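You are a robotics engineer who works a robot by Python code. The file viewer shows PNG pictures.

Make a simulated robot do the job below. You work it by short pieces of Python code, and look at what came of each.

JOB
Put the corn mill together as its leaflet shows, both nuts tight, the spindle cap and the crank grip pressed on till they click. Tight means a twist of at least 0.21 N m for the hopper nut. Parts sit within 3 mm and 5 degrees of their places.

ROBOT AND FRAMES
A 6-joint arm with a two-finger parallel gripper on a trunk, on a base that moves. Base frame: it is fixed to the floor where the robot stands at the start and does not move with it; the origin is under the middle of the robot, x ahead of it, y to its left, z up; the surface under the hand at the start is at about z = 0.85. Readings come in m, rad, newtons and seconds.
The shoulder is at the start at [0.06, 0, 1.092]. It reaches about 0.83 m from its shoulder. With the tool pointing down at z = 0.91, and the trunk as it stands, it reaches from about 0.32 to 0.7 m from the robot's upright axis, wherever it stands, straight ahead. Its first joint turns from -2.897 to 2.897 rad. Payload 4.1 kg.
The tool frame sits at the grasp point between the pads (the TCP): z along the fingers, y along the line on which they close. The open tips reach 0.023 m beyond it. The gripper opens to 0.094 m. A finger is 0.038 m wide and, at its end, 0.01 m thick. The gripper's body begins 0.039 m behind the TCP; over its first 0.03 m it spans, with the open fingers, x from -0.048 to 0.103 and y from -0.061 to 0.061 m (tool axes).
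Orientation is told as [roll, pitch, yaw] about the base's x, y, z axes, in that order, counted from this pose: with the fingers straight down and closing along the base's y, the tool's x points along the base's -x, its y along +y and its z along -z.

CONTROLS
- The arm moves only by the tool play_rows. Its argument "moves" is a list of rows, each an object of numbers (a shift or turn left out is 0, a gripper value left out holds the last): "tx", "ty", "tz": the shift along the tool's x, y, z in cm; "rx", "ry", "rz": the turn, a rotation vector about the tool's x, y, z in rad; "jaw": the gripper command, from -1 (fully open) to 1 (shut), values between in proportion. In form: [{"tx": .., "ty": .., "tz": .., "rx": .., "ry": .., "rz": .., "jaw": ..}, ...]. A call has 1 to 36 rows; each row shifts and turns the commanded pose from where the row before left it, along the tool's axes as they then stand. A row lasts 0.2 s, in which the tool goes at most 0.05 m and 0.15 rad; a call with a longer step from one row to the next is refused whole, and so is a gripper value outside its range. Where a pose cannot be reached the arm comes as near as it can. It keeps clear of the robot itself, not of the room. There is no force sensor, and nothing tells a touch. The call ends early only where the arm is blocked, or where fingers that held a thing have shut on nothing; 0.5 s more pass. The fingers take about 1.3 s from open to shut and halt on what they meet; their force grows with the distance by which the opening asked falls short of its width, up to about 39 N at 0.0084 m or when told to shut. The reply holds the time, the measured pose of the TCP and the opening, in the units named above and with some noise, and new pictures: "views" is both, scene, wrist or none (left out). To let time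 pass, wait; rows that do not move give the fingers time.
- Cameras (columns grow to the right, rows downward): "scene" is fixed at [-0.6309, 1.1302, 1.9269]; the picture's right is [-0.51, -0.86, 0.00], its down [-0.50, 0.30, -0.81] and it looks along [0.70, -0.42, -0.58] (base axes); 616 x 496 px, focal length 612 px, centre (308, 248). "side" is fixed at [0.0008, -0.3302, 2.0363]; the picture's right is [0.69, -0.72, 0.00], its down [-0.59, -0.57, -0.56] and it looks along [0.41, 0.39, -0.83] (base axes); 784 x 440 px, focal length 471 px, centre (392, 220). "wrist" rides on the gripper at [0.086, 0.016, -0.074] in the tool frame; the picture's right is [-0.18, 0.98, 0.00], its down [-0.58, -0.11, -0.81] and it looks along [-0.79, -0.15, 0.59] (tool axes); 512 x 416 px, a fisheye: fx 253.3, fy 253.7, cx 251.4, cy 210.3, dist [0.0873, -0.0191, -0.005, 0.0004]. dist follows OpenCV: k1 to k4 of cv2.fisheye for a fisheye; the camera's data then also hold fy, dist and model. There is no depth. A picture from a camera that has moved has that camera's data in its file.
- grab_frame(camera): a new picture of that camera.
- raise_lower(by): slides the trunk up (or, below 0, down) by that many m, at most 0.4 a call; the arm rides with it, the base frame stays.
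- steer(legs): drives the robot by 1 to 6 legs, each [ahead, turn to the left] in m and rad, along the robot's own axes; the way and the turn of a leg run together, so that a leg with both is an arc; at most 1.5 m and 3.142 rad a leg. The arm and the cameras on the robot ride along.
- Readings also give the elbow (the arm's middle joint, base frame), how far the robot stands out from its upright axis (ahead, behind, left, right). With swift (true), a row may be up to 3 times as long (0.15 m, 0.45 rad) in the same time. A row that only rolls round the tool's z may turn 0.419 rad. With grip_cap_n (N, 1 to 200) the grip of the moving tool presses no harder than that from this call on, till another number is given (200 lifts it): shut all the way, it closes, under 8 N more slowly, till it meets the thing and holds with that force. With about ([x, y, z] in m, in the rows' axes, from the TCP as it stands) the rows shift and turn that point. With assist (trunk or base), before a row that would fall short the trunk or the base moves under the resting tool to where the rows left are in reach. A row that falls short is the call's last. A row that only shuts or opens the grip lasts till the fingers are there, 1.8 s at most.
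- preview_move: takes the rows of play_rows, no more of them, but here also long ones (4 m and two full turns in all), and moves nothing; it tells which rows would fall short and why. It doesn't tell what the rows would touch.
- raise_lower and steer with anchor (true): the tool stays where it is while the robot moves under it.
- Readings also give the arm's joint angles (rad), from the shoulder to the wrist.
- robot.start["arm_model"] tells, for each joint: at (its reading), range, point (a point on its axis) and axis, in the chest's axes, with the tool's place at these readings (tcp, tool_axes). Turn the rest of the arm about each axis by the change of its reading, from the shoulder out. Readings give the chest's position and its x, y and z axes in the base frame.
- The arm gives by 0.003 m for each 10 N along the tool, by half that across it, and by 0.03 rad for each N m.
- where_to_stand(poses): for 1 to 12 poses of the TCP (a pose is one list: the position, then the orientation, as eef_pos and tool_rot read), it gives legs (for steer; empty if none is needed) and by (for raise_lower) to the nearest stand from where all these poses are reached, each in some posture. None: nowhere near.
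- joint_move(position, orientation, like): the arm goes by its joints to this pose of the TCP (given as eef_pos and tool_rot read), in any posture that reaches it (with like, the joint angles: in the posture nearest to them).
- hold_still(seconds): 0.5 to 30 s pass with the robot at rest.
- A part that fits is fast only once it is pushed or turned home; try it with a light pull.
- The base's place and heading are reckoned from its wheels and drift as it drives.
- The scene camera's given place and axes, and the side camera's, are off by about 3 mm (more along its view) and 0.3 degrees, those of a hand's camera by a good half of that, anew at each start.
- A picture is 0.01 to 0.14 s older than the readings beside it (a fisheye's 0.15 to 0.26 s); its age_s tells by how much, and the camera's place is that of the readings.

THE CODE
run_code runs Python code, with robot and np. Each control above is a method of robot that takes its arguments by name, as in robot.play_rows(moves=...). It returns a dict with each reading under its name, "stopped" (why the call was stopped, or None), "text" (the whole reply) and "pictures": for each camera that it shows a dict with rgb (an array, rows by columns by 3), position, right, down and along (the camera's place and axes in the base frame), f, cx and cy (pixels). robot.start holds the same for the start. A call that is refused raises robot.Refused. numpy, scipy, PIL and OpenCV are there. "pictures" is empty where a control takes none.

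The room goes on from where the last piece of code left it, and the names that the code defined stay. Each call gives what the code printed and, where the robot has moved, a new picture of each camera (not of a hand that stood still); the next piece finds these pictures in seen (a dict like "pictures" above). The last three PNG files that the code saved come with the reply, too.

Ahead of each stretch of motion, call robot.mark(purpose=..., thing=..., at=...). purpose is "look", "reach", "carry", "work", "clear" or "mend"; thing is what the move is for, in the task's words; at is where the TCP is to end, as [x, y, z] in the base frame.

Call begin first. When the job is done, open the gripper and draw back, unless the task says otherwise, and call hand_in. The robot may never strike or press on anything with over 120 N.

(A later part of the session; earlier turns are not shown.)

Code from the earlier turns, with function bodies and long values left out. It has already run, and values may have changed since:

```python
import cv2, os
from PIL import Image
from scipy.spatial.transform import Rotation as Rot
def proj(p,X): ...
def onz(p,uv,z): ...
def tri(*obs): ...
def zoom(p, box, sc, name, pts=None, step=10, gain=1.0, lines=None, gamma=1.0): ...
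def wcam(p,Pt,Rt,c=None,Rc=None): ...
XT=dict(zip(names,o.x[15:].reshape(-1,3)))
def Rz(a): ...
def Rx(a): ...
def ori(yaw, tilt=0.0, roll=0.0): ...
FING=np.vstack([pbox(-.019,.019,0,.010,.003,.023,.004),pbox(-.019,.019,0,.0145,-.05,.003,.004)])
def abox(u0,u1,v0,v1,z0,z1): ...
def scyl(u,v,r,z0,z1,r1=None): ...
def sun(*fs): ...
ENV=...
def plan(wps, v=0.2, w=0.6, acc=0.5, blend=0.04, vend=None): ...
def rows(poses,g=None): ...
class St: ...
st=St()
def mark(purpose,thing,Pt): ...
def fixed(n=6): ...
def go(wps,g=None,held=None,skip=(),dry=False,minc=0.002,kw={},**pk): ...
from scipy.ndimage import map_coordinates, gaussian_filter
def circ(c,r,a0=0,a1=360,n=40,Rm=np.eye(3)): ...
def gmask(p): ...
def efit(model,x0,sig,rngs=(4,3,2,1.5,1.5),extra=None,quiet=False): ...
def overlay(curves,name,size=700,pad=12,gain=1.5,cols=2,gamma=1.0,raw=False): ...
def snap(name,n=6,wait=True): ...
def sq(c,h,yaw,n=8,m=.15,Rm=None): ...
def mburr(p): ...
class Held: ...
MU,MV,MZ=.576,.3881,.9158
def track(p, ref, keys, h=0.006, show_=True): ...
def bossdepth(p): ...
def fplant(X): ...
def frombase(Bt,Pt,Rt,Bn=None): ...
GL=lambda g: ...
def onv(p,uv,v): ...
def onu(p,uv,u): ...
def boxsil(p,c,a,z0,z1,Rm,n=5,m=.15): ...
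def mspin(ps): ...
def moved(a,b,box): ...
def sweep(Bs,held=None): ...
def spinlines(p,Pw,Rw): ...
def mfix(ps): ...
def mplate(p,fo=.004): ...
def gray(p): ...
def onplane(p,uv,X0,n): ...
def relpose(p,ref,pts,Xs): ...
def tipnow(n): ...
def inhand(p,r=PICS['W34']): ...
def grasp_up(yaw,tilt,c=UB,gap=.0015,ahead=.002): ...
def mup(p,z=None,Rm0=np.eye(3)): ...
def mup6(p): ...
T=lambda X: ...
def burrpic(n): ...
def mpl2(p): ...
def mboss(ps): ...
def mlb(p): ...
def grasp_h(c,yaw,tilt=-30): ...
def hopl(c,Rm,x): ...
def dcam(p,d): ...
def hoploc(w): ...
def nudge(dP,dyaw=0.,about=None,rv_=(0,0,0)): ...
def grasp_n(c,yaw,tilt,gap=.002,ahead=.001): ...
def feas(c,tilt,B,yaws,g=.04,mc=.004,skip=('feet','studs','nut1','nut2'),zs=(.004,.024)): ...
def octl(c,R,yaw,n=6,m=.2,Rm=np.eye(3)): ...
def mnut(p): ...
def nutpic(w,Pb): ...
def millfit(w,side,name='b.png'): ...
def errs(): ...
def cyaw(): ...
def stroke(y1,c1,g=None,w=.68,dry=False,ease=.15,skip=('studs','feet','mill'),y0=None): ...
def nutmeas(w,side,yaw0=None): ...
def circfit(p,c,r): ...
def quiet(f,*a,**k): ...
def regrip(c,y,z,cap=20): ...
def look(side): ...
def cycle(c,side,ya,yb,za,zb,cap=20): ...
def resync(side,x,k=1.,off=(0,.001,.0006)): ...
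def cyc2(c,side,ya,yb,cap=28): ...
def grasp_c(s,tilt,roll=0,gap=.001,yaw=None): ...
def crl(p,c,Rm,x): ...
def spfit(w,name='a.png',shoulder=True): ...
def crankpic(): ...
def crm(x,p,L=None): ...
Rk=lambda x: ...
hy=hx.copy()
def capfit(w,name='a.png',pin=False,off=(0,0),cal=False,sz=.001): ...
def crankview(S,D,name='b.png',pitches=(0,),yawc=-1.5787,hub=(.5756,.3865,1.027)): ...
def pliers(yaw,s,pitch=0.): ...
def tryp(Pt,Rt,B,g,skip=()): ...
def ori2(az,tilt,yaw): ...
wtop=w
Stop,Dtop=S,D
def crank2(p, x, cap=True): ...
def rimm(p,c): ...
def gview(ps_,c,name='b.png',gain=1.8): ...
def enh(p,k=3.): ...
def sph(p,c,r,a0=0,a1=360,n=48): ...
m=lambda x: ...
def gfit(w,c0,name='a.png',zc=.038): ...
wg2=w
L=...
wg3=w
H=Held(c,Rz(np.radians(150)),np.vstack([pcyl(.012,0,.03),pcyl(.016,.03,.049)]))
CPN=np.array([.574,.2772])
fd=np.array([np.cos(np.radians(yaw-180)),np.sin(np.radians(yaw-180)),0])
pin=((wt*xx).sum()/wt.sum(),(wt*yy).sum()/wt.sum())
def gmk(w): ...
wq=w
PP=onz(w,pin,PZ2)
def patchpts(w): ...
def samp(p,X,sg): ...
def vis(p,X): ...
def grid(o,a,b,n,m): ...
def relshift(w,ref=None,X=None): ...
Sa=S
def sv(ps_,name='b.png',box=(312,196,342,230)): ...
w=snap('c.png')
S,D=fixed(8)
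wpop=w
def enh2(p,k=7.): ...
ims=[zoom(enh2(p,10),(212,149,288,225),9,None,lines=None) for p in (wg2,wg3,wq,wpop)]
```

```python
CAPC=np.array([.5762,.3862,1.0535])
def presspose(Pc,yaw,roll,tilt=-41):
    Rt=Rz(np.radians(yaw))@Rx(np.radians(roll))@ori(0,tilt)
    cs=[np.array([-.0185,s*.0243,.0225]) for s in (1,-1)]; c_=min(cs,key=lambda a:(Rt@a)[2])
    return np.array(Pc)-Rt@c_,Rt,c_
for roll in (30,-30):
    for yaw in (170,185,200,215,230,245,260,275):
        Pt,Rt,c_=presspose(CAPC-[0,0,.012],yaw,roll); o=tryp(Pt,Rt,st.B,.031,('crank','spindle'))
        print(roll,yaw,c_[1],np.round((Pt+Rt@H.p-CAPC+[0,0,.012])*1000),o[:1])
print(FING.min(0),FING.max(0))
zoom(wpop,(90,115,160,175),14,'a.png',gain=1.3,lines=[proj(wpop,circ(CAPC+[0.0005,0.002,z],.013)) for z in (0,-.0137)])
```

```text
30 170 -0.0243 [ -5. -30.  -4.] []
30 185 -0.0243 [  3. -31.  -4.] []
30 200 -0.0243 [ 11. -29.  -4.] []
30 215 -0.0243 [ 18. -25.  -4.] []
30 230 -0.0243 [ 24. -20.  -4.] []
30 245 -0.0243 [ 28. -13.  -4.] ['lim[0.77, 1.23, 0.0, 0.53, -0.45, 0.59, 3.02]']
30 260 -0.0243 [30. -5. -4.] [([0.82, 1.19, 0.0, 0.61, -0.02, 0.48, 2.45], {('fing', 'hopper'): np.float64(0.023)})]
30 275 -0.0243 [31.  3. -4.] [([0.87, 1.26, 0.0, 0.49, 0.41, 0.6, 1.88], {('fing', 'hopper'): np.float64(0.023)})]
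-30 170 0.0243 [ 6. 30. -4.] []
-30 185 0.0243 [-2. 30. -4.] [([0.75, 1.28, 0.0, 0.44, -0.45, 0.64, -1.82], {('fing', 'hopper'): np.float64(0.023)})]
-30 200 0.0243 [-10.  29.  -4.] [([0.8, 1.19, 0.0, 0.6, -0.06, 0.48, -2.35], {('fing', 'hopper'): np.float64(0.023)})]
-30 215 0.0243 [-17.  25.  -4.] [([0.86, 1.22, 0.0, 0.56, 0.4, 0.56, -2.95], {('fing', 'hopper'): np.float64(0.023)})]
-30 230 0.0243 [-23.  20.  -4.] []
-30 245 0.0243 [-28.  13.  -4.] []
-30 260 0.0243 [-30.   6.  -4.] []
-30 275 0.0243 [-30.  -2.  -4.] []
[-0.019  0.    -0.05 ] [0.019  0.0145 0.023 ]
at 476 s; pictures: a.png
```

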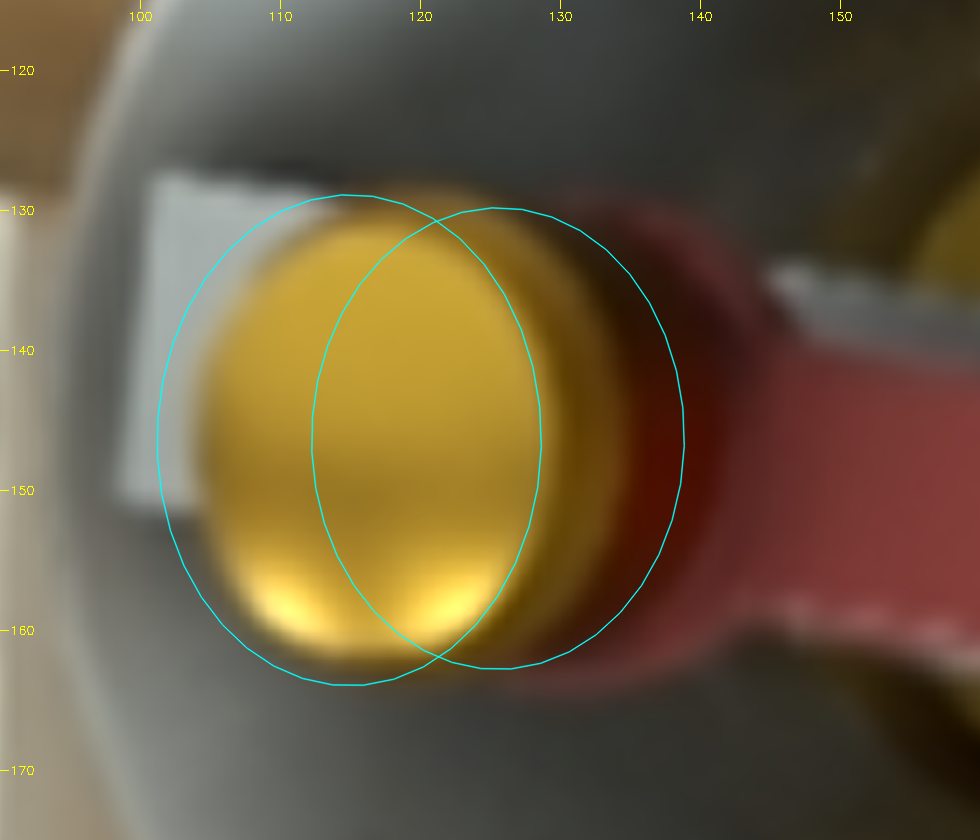

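```python
ENV['crank']=sun(abox(.566,.583,.269,.40,1.0,1.037),scyl(CPN[0],CPN[1],.004,1.01,1.058))
cc=onz(wpop,(116.5,146.5),1.054)-np.array([.00085,.00214,0]); print(cc)
CAPC=np.array([.5762,.3855,1.054]); ENV['cap']=sun(scyl(*CAPC[:2],.013,1.036,1.049),scyl(*CAPC[:2],.012,1.04,1.054))
gd=np.array([-.34,.94,0]); PC=CAPC+.0025*gd
pp_=lambda dz,*sp: presspose(PC+[0,0,dz],200,-30)[:2]+sp
mid=H.at([.565,.33,1.085],200); Rm_=Rot.from_matrix([st.cR,pp_(0)[1]]).mean().as_matrix()
wps=[(np.array([.565,.33,1.085])-Rm_@H.p,Rm_),pp_(.04),pp_(.008,.05)]
ps=go(wps+[pp_(-.003)],held=H.pts,dry=True,blend=.015,v=.12,w=.4)
print(robot.preview_move(moves=rows(plan([(st.cP,st.cR)]+wps+[pp_(-.013)]),None))['text'])
ps=go(wps,held=H.pts,dry=True,blend=.015,v=.12,w=.4)
```

```text
[0.5762 0.3838 1.054 ]
n 13 qend [ 0.8   1.19  0.    0.58 -0.06  0.51 -2.34] max dq 0.17 min|q6| 0.51 min q4 0.53
[(('fing', 'cap'), (-0.0041, 12)), (('held', 'crank'), (-0.0018, 0)), (('fing', 'spindle'), (0.0019, 12)), (('held', 'cap'), (0.0041, 12)), (('held', 'spindle'), (0.0096, 12)), (('fing', 'crank'), (0.0129, 12)), (('held', 'hopper'), (0.0241, 12))]
every row is in reach
n 12 qend [ 0.8   1.18  0.    0.56 -0.06  0.54 -2.35] max dq 0.17 min|q6| 0.54 min q4 0.53
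[(('held', 'crank'), (-0.0018, 0)), (('fing', 'cap'), (0.0069, 11)), (('held', 'cap'), (0.0089, 11)), (('fing', 'spindle'), (0.0129, 11)), (('held', 'spindle'), (0.0153, 11)), (('fing', 'crank'), (0.019, 0))]
at 476 s; pictures: scene, wrist, side
```

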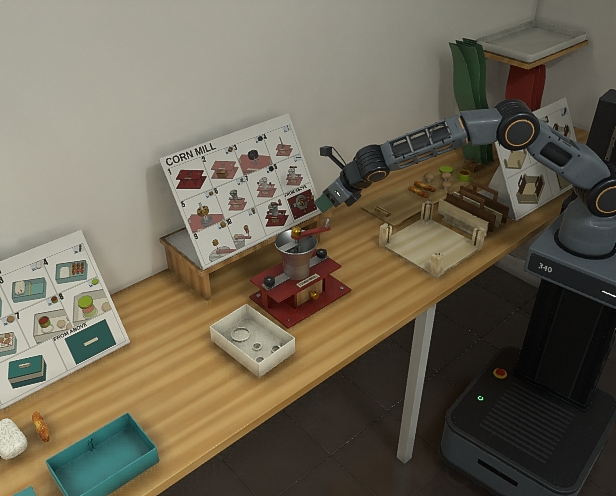

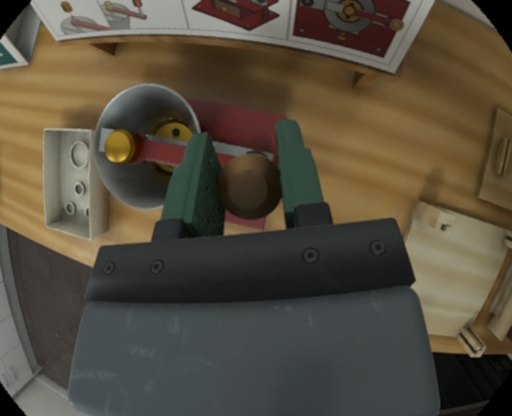

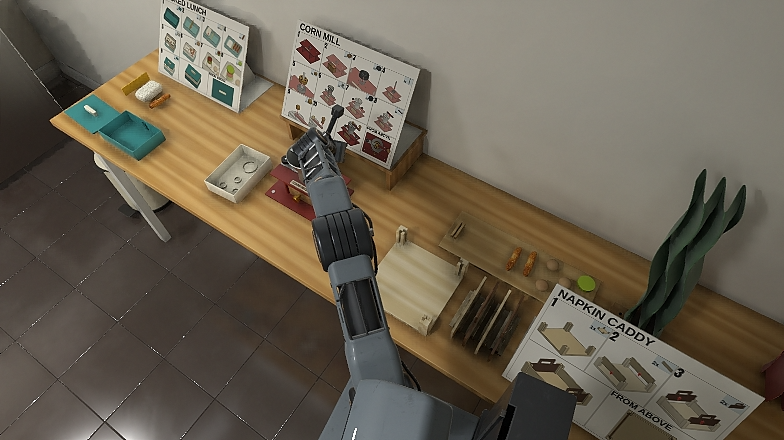

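```python
mark('mend','spindle cap',pp_(-.003)[0])
r=go(wps,held=H.pts,blend=.015,v=.12,w=.4,minc=-.003,kw={'grip_cap_n':25})
w=snap('c.png'); print(errs()); S,D=fixed(8)
c_=presspose(PC,200,-30)[2]; tip=w['P']+w['R']@c_; print('tip',tip, tip-PC)
zoom(w,(170,70,400,260),5,'a.png',gain=1.6,step=20,lines=L+[proj(w,circ(CAPC,.012)),proj(w,circ(np.array([.5765,.3862,1.016]),.0556)),proj(w,circ(tip,.001))])
zoom(S,(265,195,340,255),14,'b.png',gain=1.5,step=5,pts=proj(S,np.array([tip,CAPC])))
```

```text
n 12 qend [ 0.8   1.18  0.    0.56 -0.06  0.54 -2.35] max dq 0.17 min|q6| 0.54 min q4 0.53
[(('held', 'crank'), (-0.0018, 0)), (('fing', 'cap'), (0.0069, 11)), (('held', 'cap'), (0.0089, 11)), (('fing', 'spindle'), (0.0129, 11)), (('held', 'spindle'), (0.0153, 11)), (('fing', 'crank'), (0.019, 0))]
t 478.8 stopped None P [0.5728 0.3934 1.0973] ytr [176.74 -34.37 -37.23] g 0.0304 q [ 0.801  1.197  0.     0.543 -0.049  0.546 -2.354] B [ 0.1007 -0.2739  1.7086  1.1547]
  pic-cmd mm [ 0.4 -0.3 -2.1] mrad [-2.4  4.6  2.3]  pic-read mm [-0.9 -0.9 -0. ] [-3.3  2.4 -1.4]
  err pic/read/fk [[-0.1, -0.3, -2.1, -3.0, 4.7, 2.4], [1.0, 0.7, -2.1, -1.5, 2.4, 2.9], [1.0, 0.3, -1.4, -0.6, 2.5, 1.6]]
[ 0.6506  0.2207 -1.8745 -1.7     3.2     2.3   ]
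tip [0.5753 0.3875 1.0599] [-0.     -0.0003  0.0059]
at 479 s; pictures: scene, wrist, side, a.png, b.png
```

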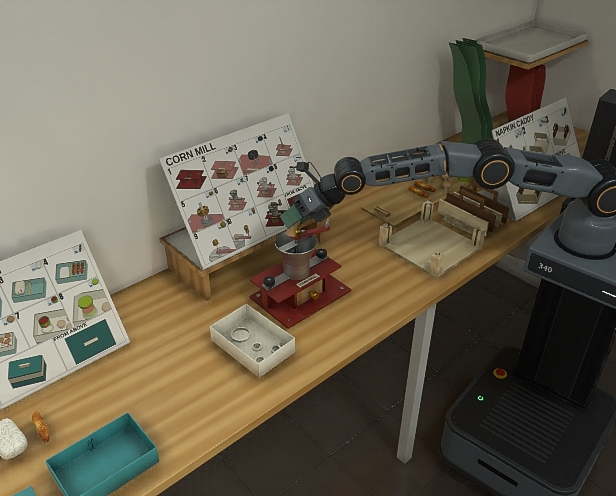

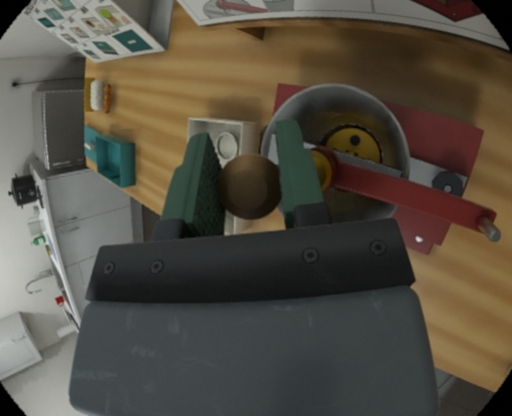

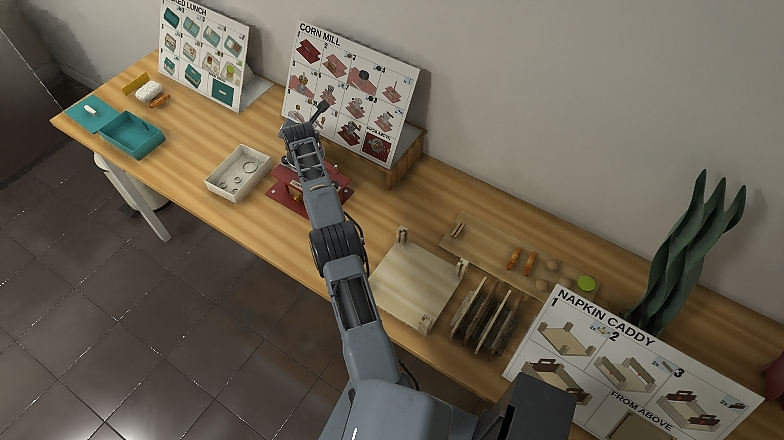

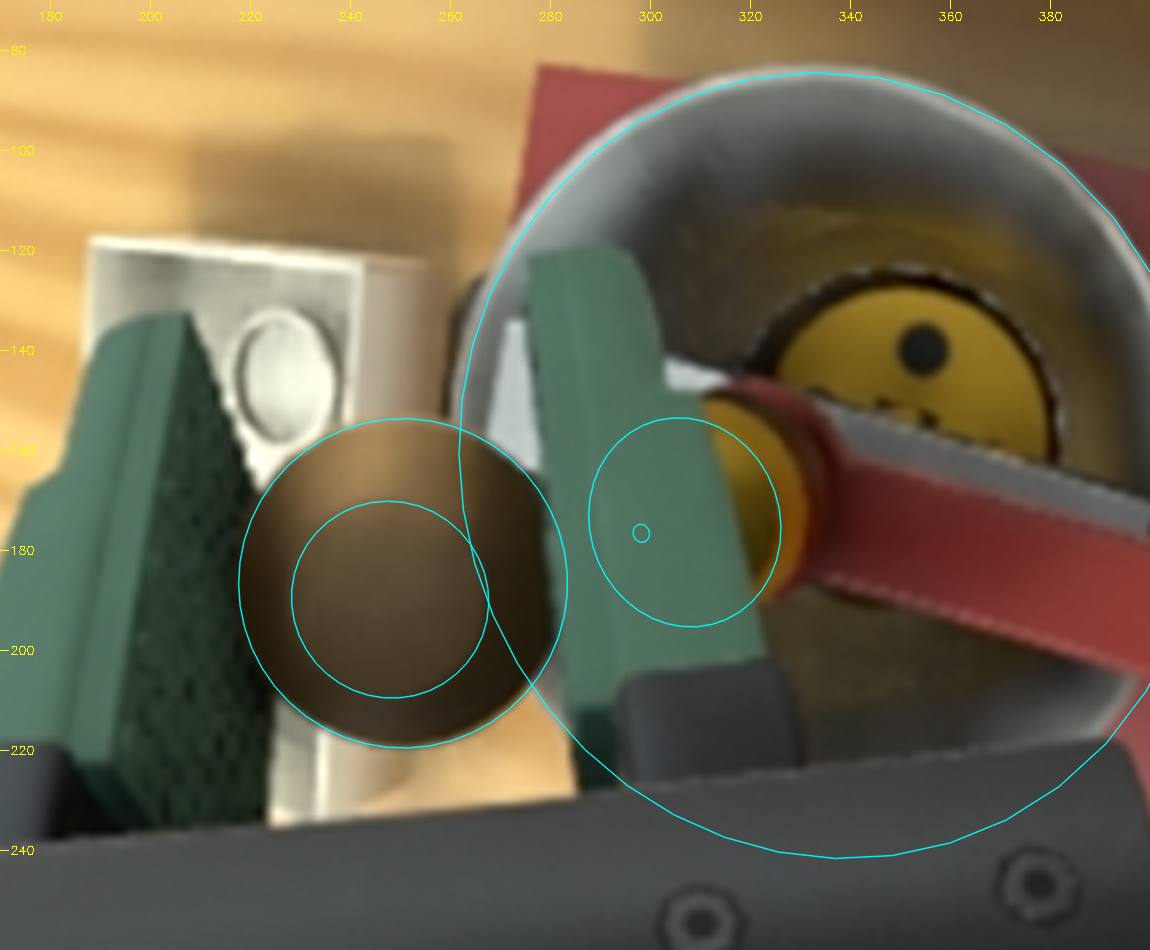

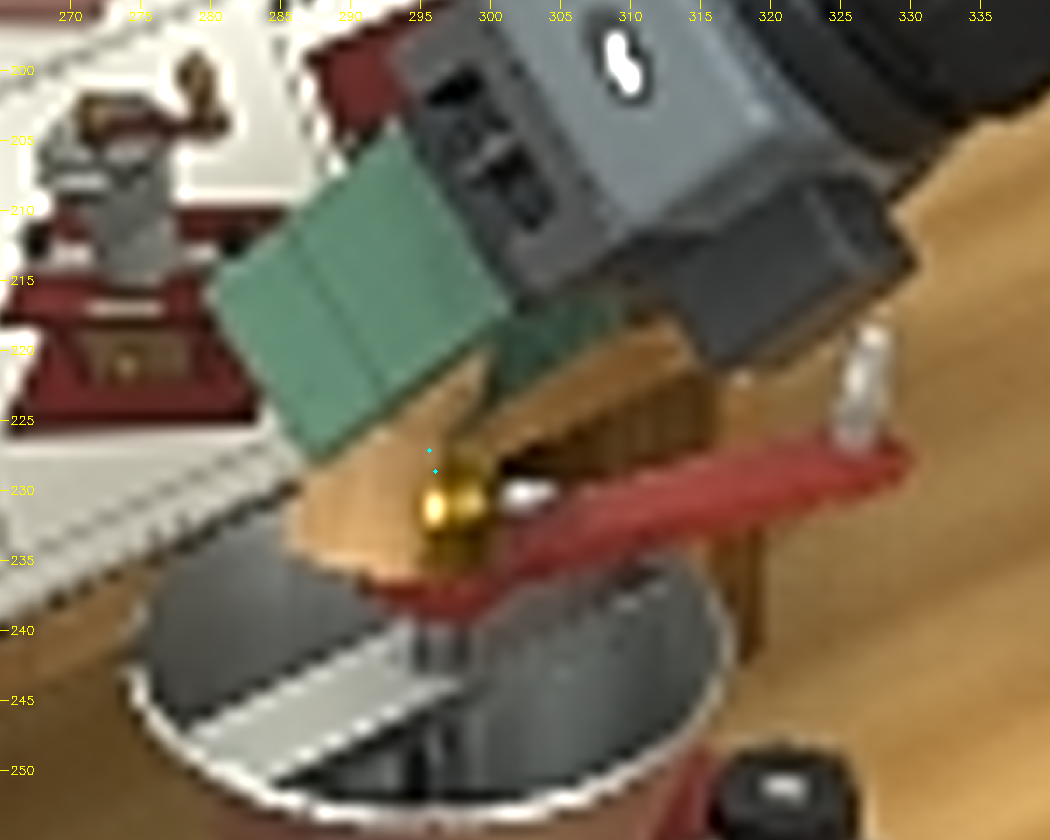

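```python
wdroop=w
r=go([(st.cP+[.0008,-.0007,-.004],st.cR,.015),(st.cP+[.0008,-.0007,-.0165],st.cR,.012)],skip=('cap','crank','spindle'),blend=.001)
w=snap('c.png'); print(errs()); S,D=fixed(8)
tip=w['P']+w['R']@c_; print('tip',tip, tip-PC)
zoom(w,(200,70,512,260),4,'a.png',gain=1.6,step=20,lines=L+[proj(w,circ(CAPC-[0,0,.003],.012)),proj(w,circ(np.array([.5765,.3862,1.016]),.0556)),proj(w,circ(tip,.001)),proj(w,circ(PP,.0035))])
zoom(S,(265,195,340,255),14,'b.png',gain=1.5,step=5,pts=proj(S,np.array([tip,XT['cpin']])))
```

```text
n 8 qend [ 0.8   1.2   0.    0.59 -0.06  0.5  -2.35] max dq 0.02 min|q6| 0.5 min q4 0.56
[(('fing', 'hopper'), (0.0276, 7))]
t 480.8 stopped None P [0.5705 0.3939 1.0946] ytr [176.08 -35.16 -38.69] g 0.0303 q [ 0.801  1.19   0.     0.576 -0.051  0.497 -2.354] B [ 0.0978 -0.275   1.7086  1.1539]
  pic-cmd mm [-2.7  1.  11.7] mrad [ 17.6 -10.5   5.3]  pic-read mm [-3.  -1.7 -1.4] [1.9 1.3 0.8]
  err pic/read/fk [[-2.2, 2.1, 12.1, 20.0, -10.8, 5.7], [-0.9, 2.7, 11.9, 19.6, -14.0, 6.4], [-1.5, 2.6, 9.8, 18.7, -11.6, 5.0]]
[ -1.5647   2.4719  11.2666  19.4333 -12.1333   5.7   ]
tip [0.574  0.3892 1.0571] [-0.0013  0.0014  0.0031]
at 481 s; pictures: scene, wrist, side, a.png, b.png
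```

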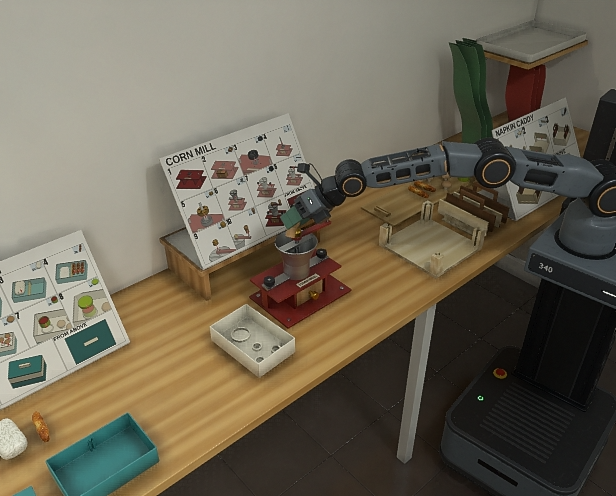

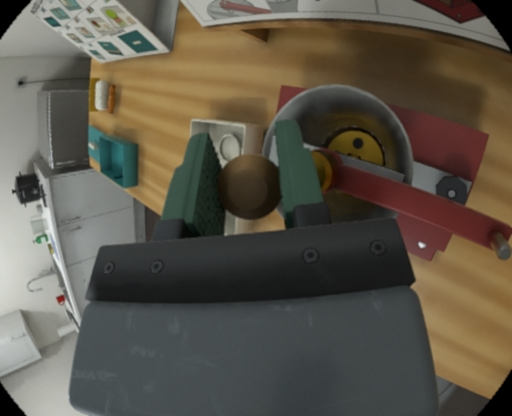

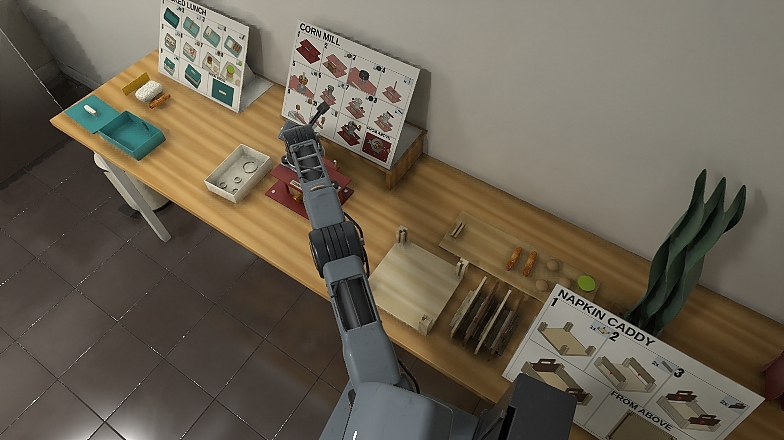

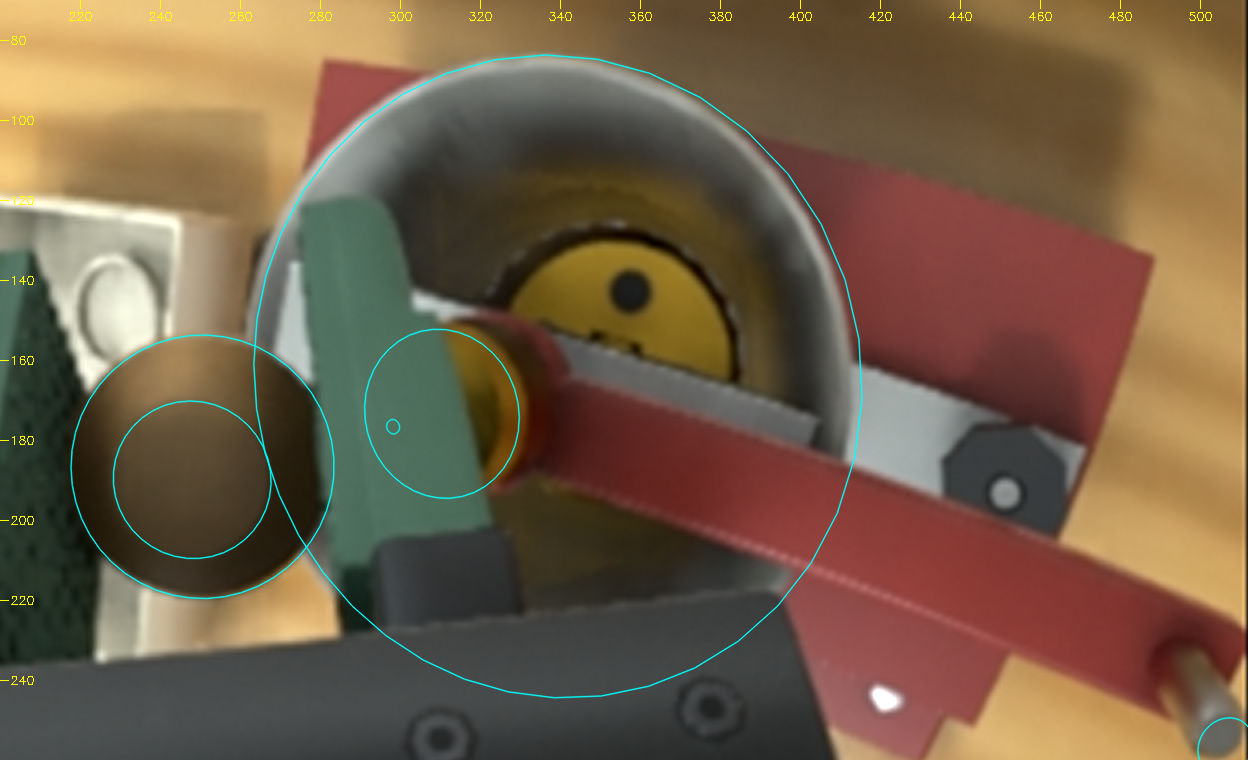

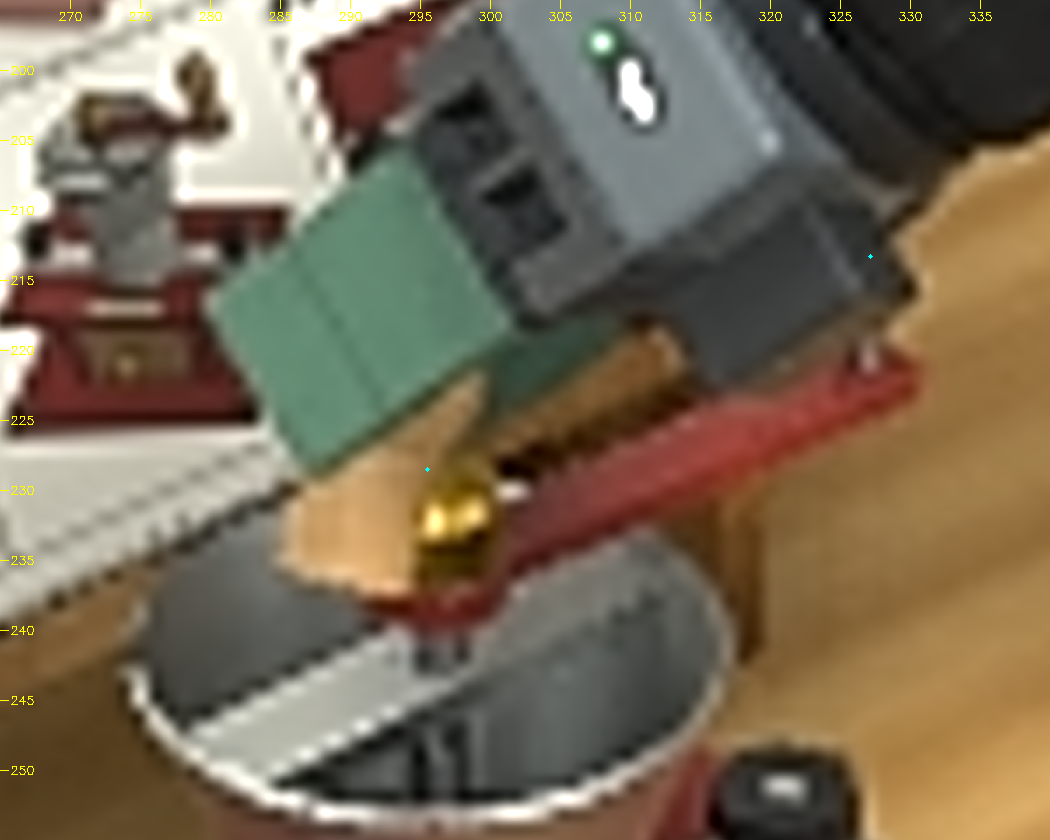

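```python
wpress=w
mark('mend','spindle cap',st.cP+[0,0,.04])
r=go([(st.cP+[0,0,.04],st.cR,.05)],skip=('cap','crank','spindle'))
w=snap('c.png'); print(errs()); S,D=fixed(8)
zoom(w,(200,70,512,260),4,'a.png',gain=1.6,step=20,lines=L+[proj(w,circ(CAPC-[0,0,.003],.012)),proj(w,circ(np.array([.5765,.3862,1.016]),.0556)),proj(w,circ(PP,.0035))])
Image.fromarray(np.hstack([zoom(p,(280,208,338,250),13,None,gain=1.5,step=5) for p in (Sa,S)])).save('b.png')
```

```text
n 6 qend [ 0.8   1.2   0.    0.46 -0.04  0.63 -2.36] max dq 0.03 min|q6| 0.52 min q4 0.46
[(('fing', 'hopper'), (0.0277, 0))]
t 482.7 stopped None P [0.5724 0.392  1.1215] ytr [176.73 -34.3  -37.22] g 0.0303 q [ 0.803  1.171  0.     0.522 -0.042  0.593 -2.363] B [ 0.1006 -0.2723  1.7066  1.1544]
  pic-cmd mm [-0.8 -0.9 -1.3] mrad [-2.4  5.7  1.9]  pic-read mm [-1.5 -1.4  0.9] [-0.9  4.3 -1. ]
  err pic/read/fk [[-1.2, -0.8, -1.7, -2.0, 5.7, 2.3], [0.4, 0.8, -2.4, 0.9, 1.2, 4.6], [0.3, 0.7, -1.2, -0.1, 1.8, 2.4]]
[-0.1661  0.2349 -1.7797 -0.4     2.9     3.1   ]
at 483 s; pictures: scene, wrist, side, a.png, b.png
```

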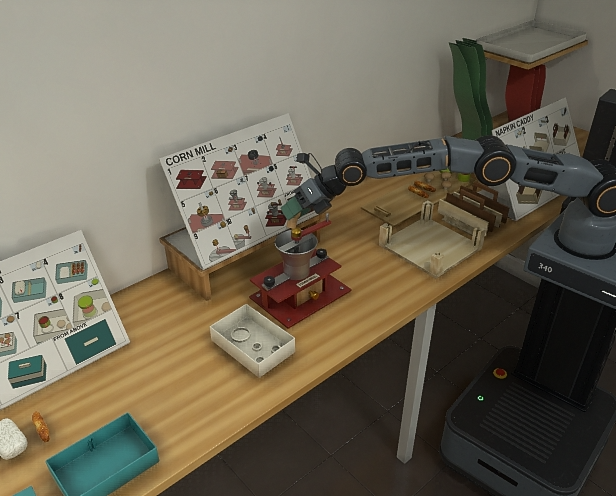

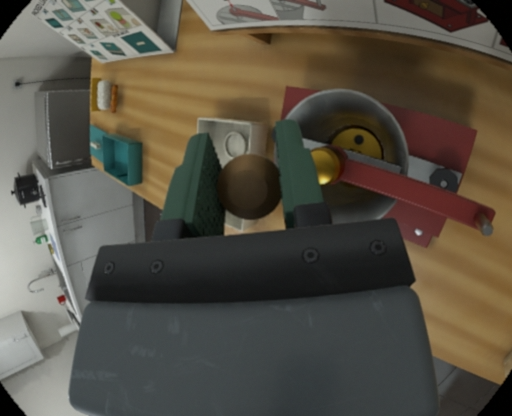

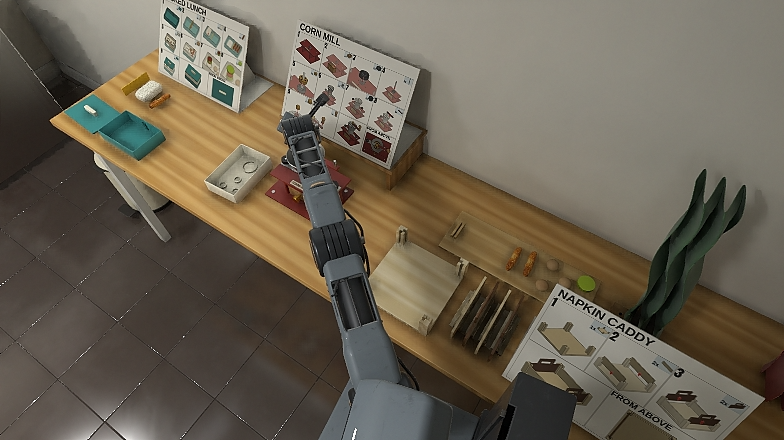

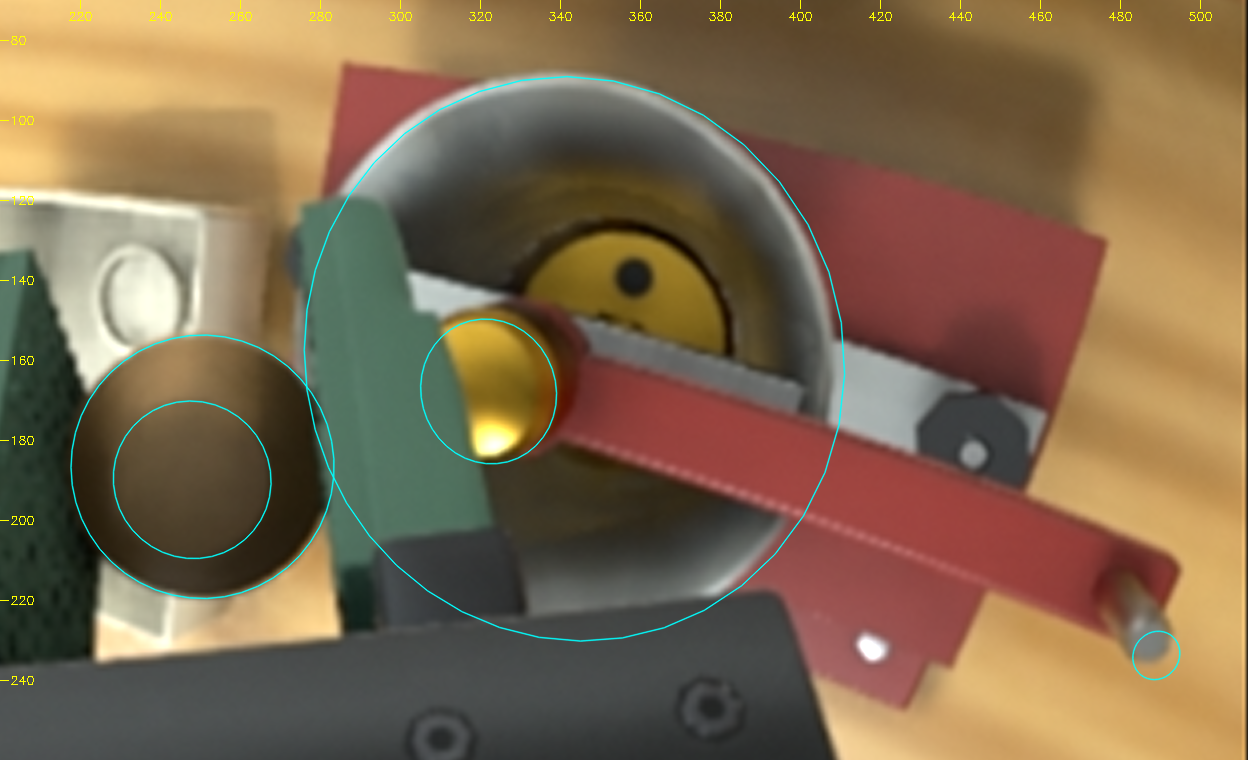

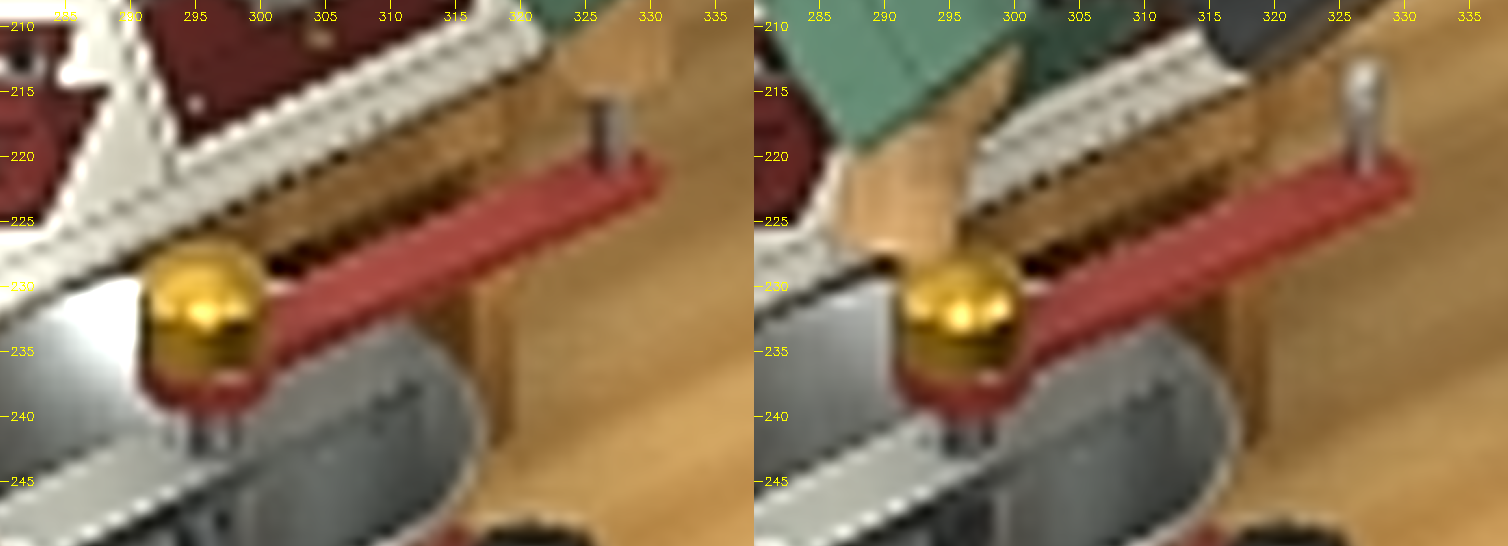

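```python
wup=w; Sup=S
HC=np.array([.5765,.3862,MZ+.001])
def rimreg(p,name=None,held=True):
    mk=(gmk(p) if held else gmask(p).copy())
    cv2.fillConvexPoly(mk,cv2.convexHull(np.int32(proj(p,np.vstack([circ(np.array([.576,.385+d,z]),r) for d,r,z in ((0,.017,1.027),(0,.016,1.055),(-.11,.013,1.034),(-.11,.013,1.024))])))),1)
    q=dict(p); q['mask']=mk; q['_gm']=mk
    def m(x):
        return [(q,circ(HC+x[:3]+[0,0,hy[3]],hy[4],n=160))]
    best=None
    x=efit(lambda x:[(q,circ(HC+x[:3]+[0,0,hy[3]],hy[4]+.0012,n=160))],[0,0,0],[.003,.003,.001],rngs=(5,4),quiet=True)
    x=efit(m,x,[.003,.003,.002],rngs=(2,1.5,1.5,1.2))
    return x,m(x)
cur=[];obs=[]
for p,uv,h in ((wq,pin,True),(wup,(486.8,230.7),True),(wtop,(151.2,135.8),False)):
    x,mm=rimreg(p,held=h); cur+=mm; q=wcam(p,p['P']-x,p['R']); obs.append((q,uv))
overlay(cur,'a.png',size=650)
print(tri(*obs)); print(tri(*obs[:2])); print(tri(obs[0],obs[2]))
Image.fromarray(np.hstack([zoom(wup,(468,202,503,242),20,None,gain=2,step=5),zoom(wpress,(480,224,515,264),20,None,gain=2,step=5)])).save('b.png')
```

```text
fit [-0.0013, -0.0011, 0.00116] 
  sd [7e-05, 0.00016, 0.0002] n 123 med px 0.16
fit [8e-05, 0.0019, 0.00121] 
  sd [9e-05, 0.00014, 0.00047] n 68 med px 0.07
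fit [0.00198, 0.00157, -0.00537] 
  sd [0.00011, 0.00013, 0.00029] n 112 med px 0.22
(array([0.5759, 0.276 , 1.0547]), [array([1.8, 1.5]), array([0.2, 0.9]), array([2.1, 0.8])])
(array([0.5766, 0.2771, 1.0566]), [array([ 0.1, -0.1]), array([-0.2,  0.1])])
(array([0.5753, 0.276 , 1.0565]), [array([1.4, 2.2]), array([1.6, 1.1])])
at 483 s; pictures: a.png, b.png
```

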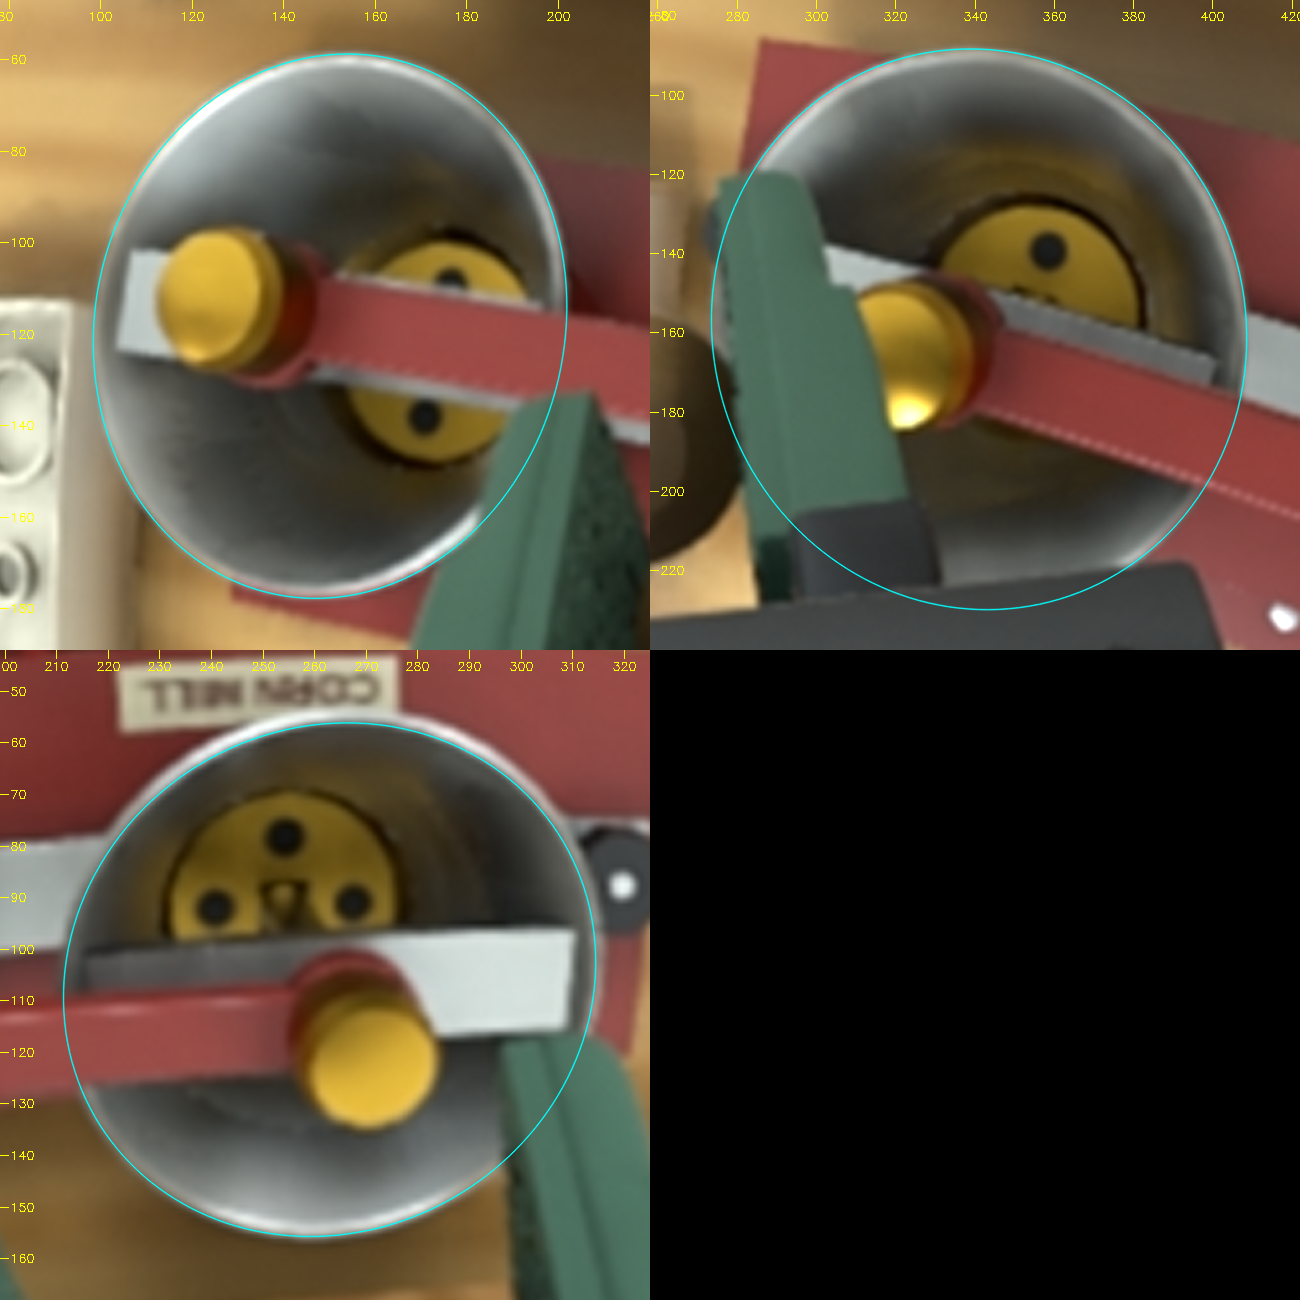

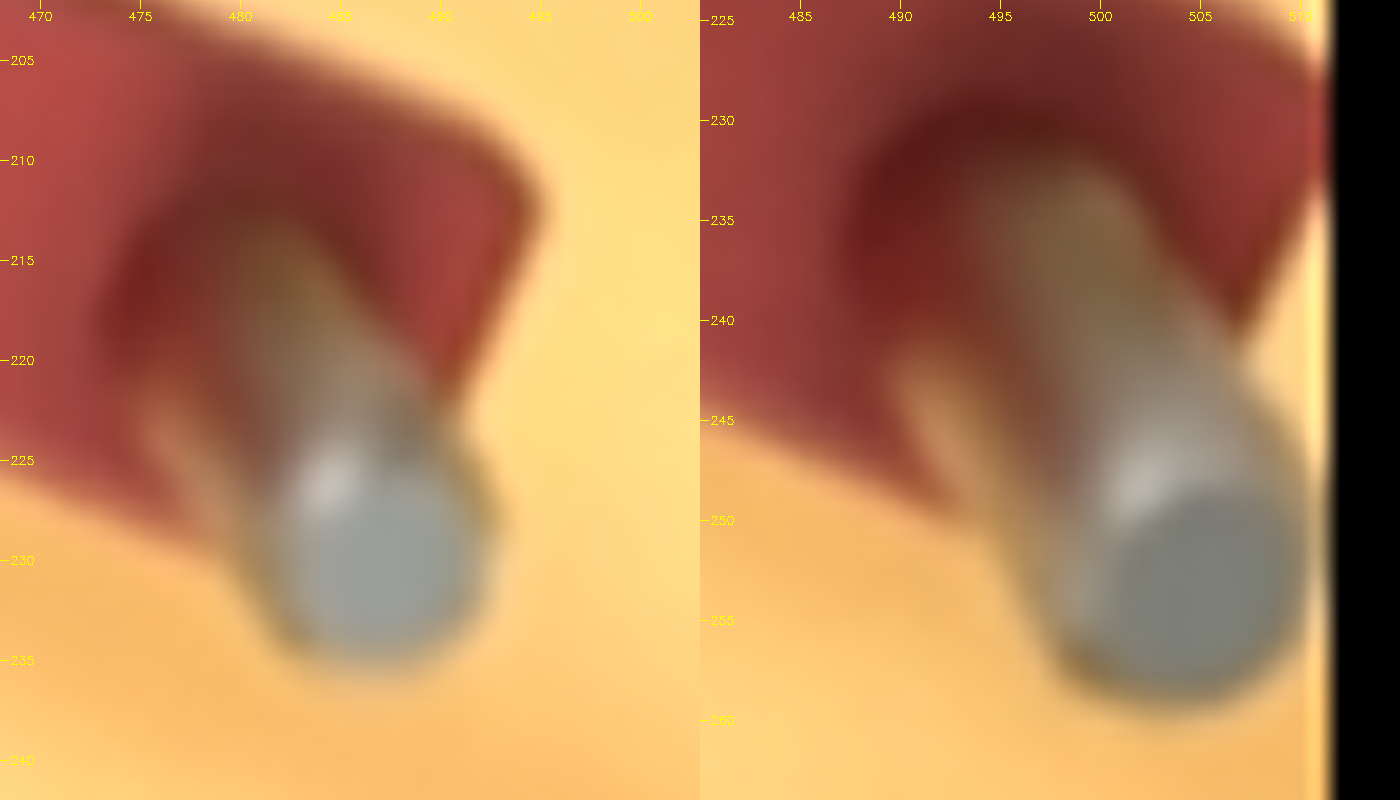

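```python
ENV['cap']=scyl(.5762,.3865,.013,1.036,1.057); ENV['crank']=sun(abox(.567,.585,.269,.40,1.024,1.037),scyl(.5765,.278,.004,1.03,1.058))
Rpl=Rx(.019)@Rz(np.radians(200)); pre=np.array([.5765,.2785,1.0578+.018])-.024*fd
Rm_=Rot.from_matrix([st.cR,H.at(pre,Rpl)[1]]).mean().as_matrix()
wps=[(np.array([.555,.335,1.095])-Rm_@H.p,Rm_),H.at(pre+[-.004,0,.015],Rpl),H.at(pre,Rpl,.05)]
mark('carry','crank grip',H.at([.5765,.2785,1.042],Rpl)[0])
r=go(wps,held=H.pts,blend=.02,v=.12,w=.4,minc=.008,kw={'grip_cap_n':8})
w=snap('c.png'); H.now(); print(errs()); S,D=fixed(12); Spre=S
zoom(w,(70,60,330,260),4.6,'a.png',gain=1.6,step=20,lines=L)
gview((S,),H.now()); e=relshift(w)
```

```text
n 10 qend [ 0.81  0.75  0.    1.23 -0.62  0.6  -2.17] max dq 0.17 min|q6| 0.54 min q4 0.54
[(('held', 'crank'), (0.0195, 9)), (('held', 'cap'), (0.0203, 0)), (('fing', 'cap'), (0.0275, 0)), (('held', 'spindle'), (0.0297, 1))]
t 485.5 stopped None P [0.5536 0.2683 1.1214] ytr [-161.32  -41.25   -1.93] g 0.0306 q [ 0.815  0.759  0.     1.222 -0.618  0.597 -2.169] B [ 0.1006 -0.2724  1.7086  1.1545]
  pic-cmd mm [ 0.6 -0.7 -2.7] mrad [4.5 2.9 0.5]  pic-read mm [-0.7 -1.4  0.2] [-1.2  0.7 -2.9]
part at [0.5545 0.2699 1.0729] rot xyz deg [  -1.32    0.27 -159.98] lean mrad [  3.5 -23.3]
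  err pic/read/fk [[0.6, -0.4, -2.9, 4.3, 3.5, 0.4], [1.4, 1.0, -3.0, 4.2, -0.4, -2.5], [1.6, 1.6, -3.3, 4.4, 3.5, 1.7]]
[ 1.2074  0.7321 -3.0581  4.3     2.2    -0.1333]
part at [0.5545 0.2699 1.0729] rot xyz deg [  -1.32    0.27 -159.98] lean mrad [  3.5 -23.3]
scene shift mm [ 0.92  0.85 -1.13  1.83  0.16 -3.51 -0.24] n 11218 med res 1.1197035027842404  grip - pin top mm [-21.68  -7.3   18.07]
at 486 s; pictures: scene, wrist, side, a.png, b.png
```

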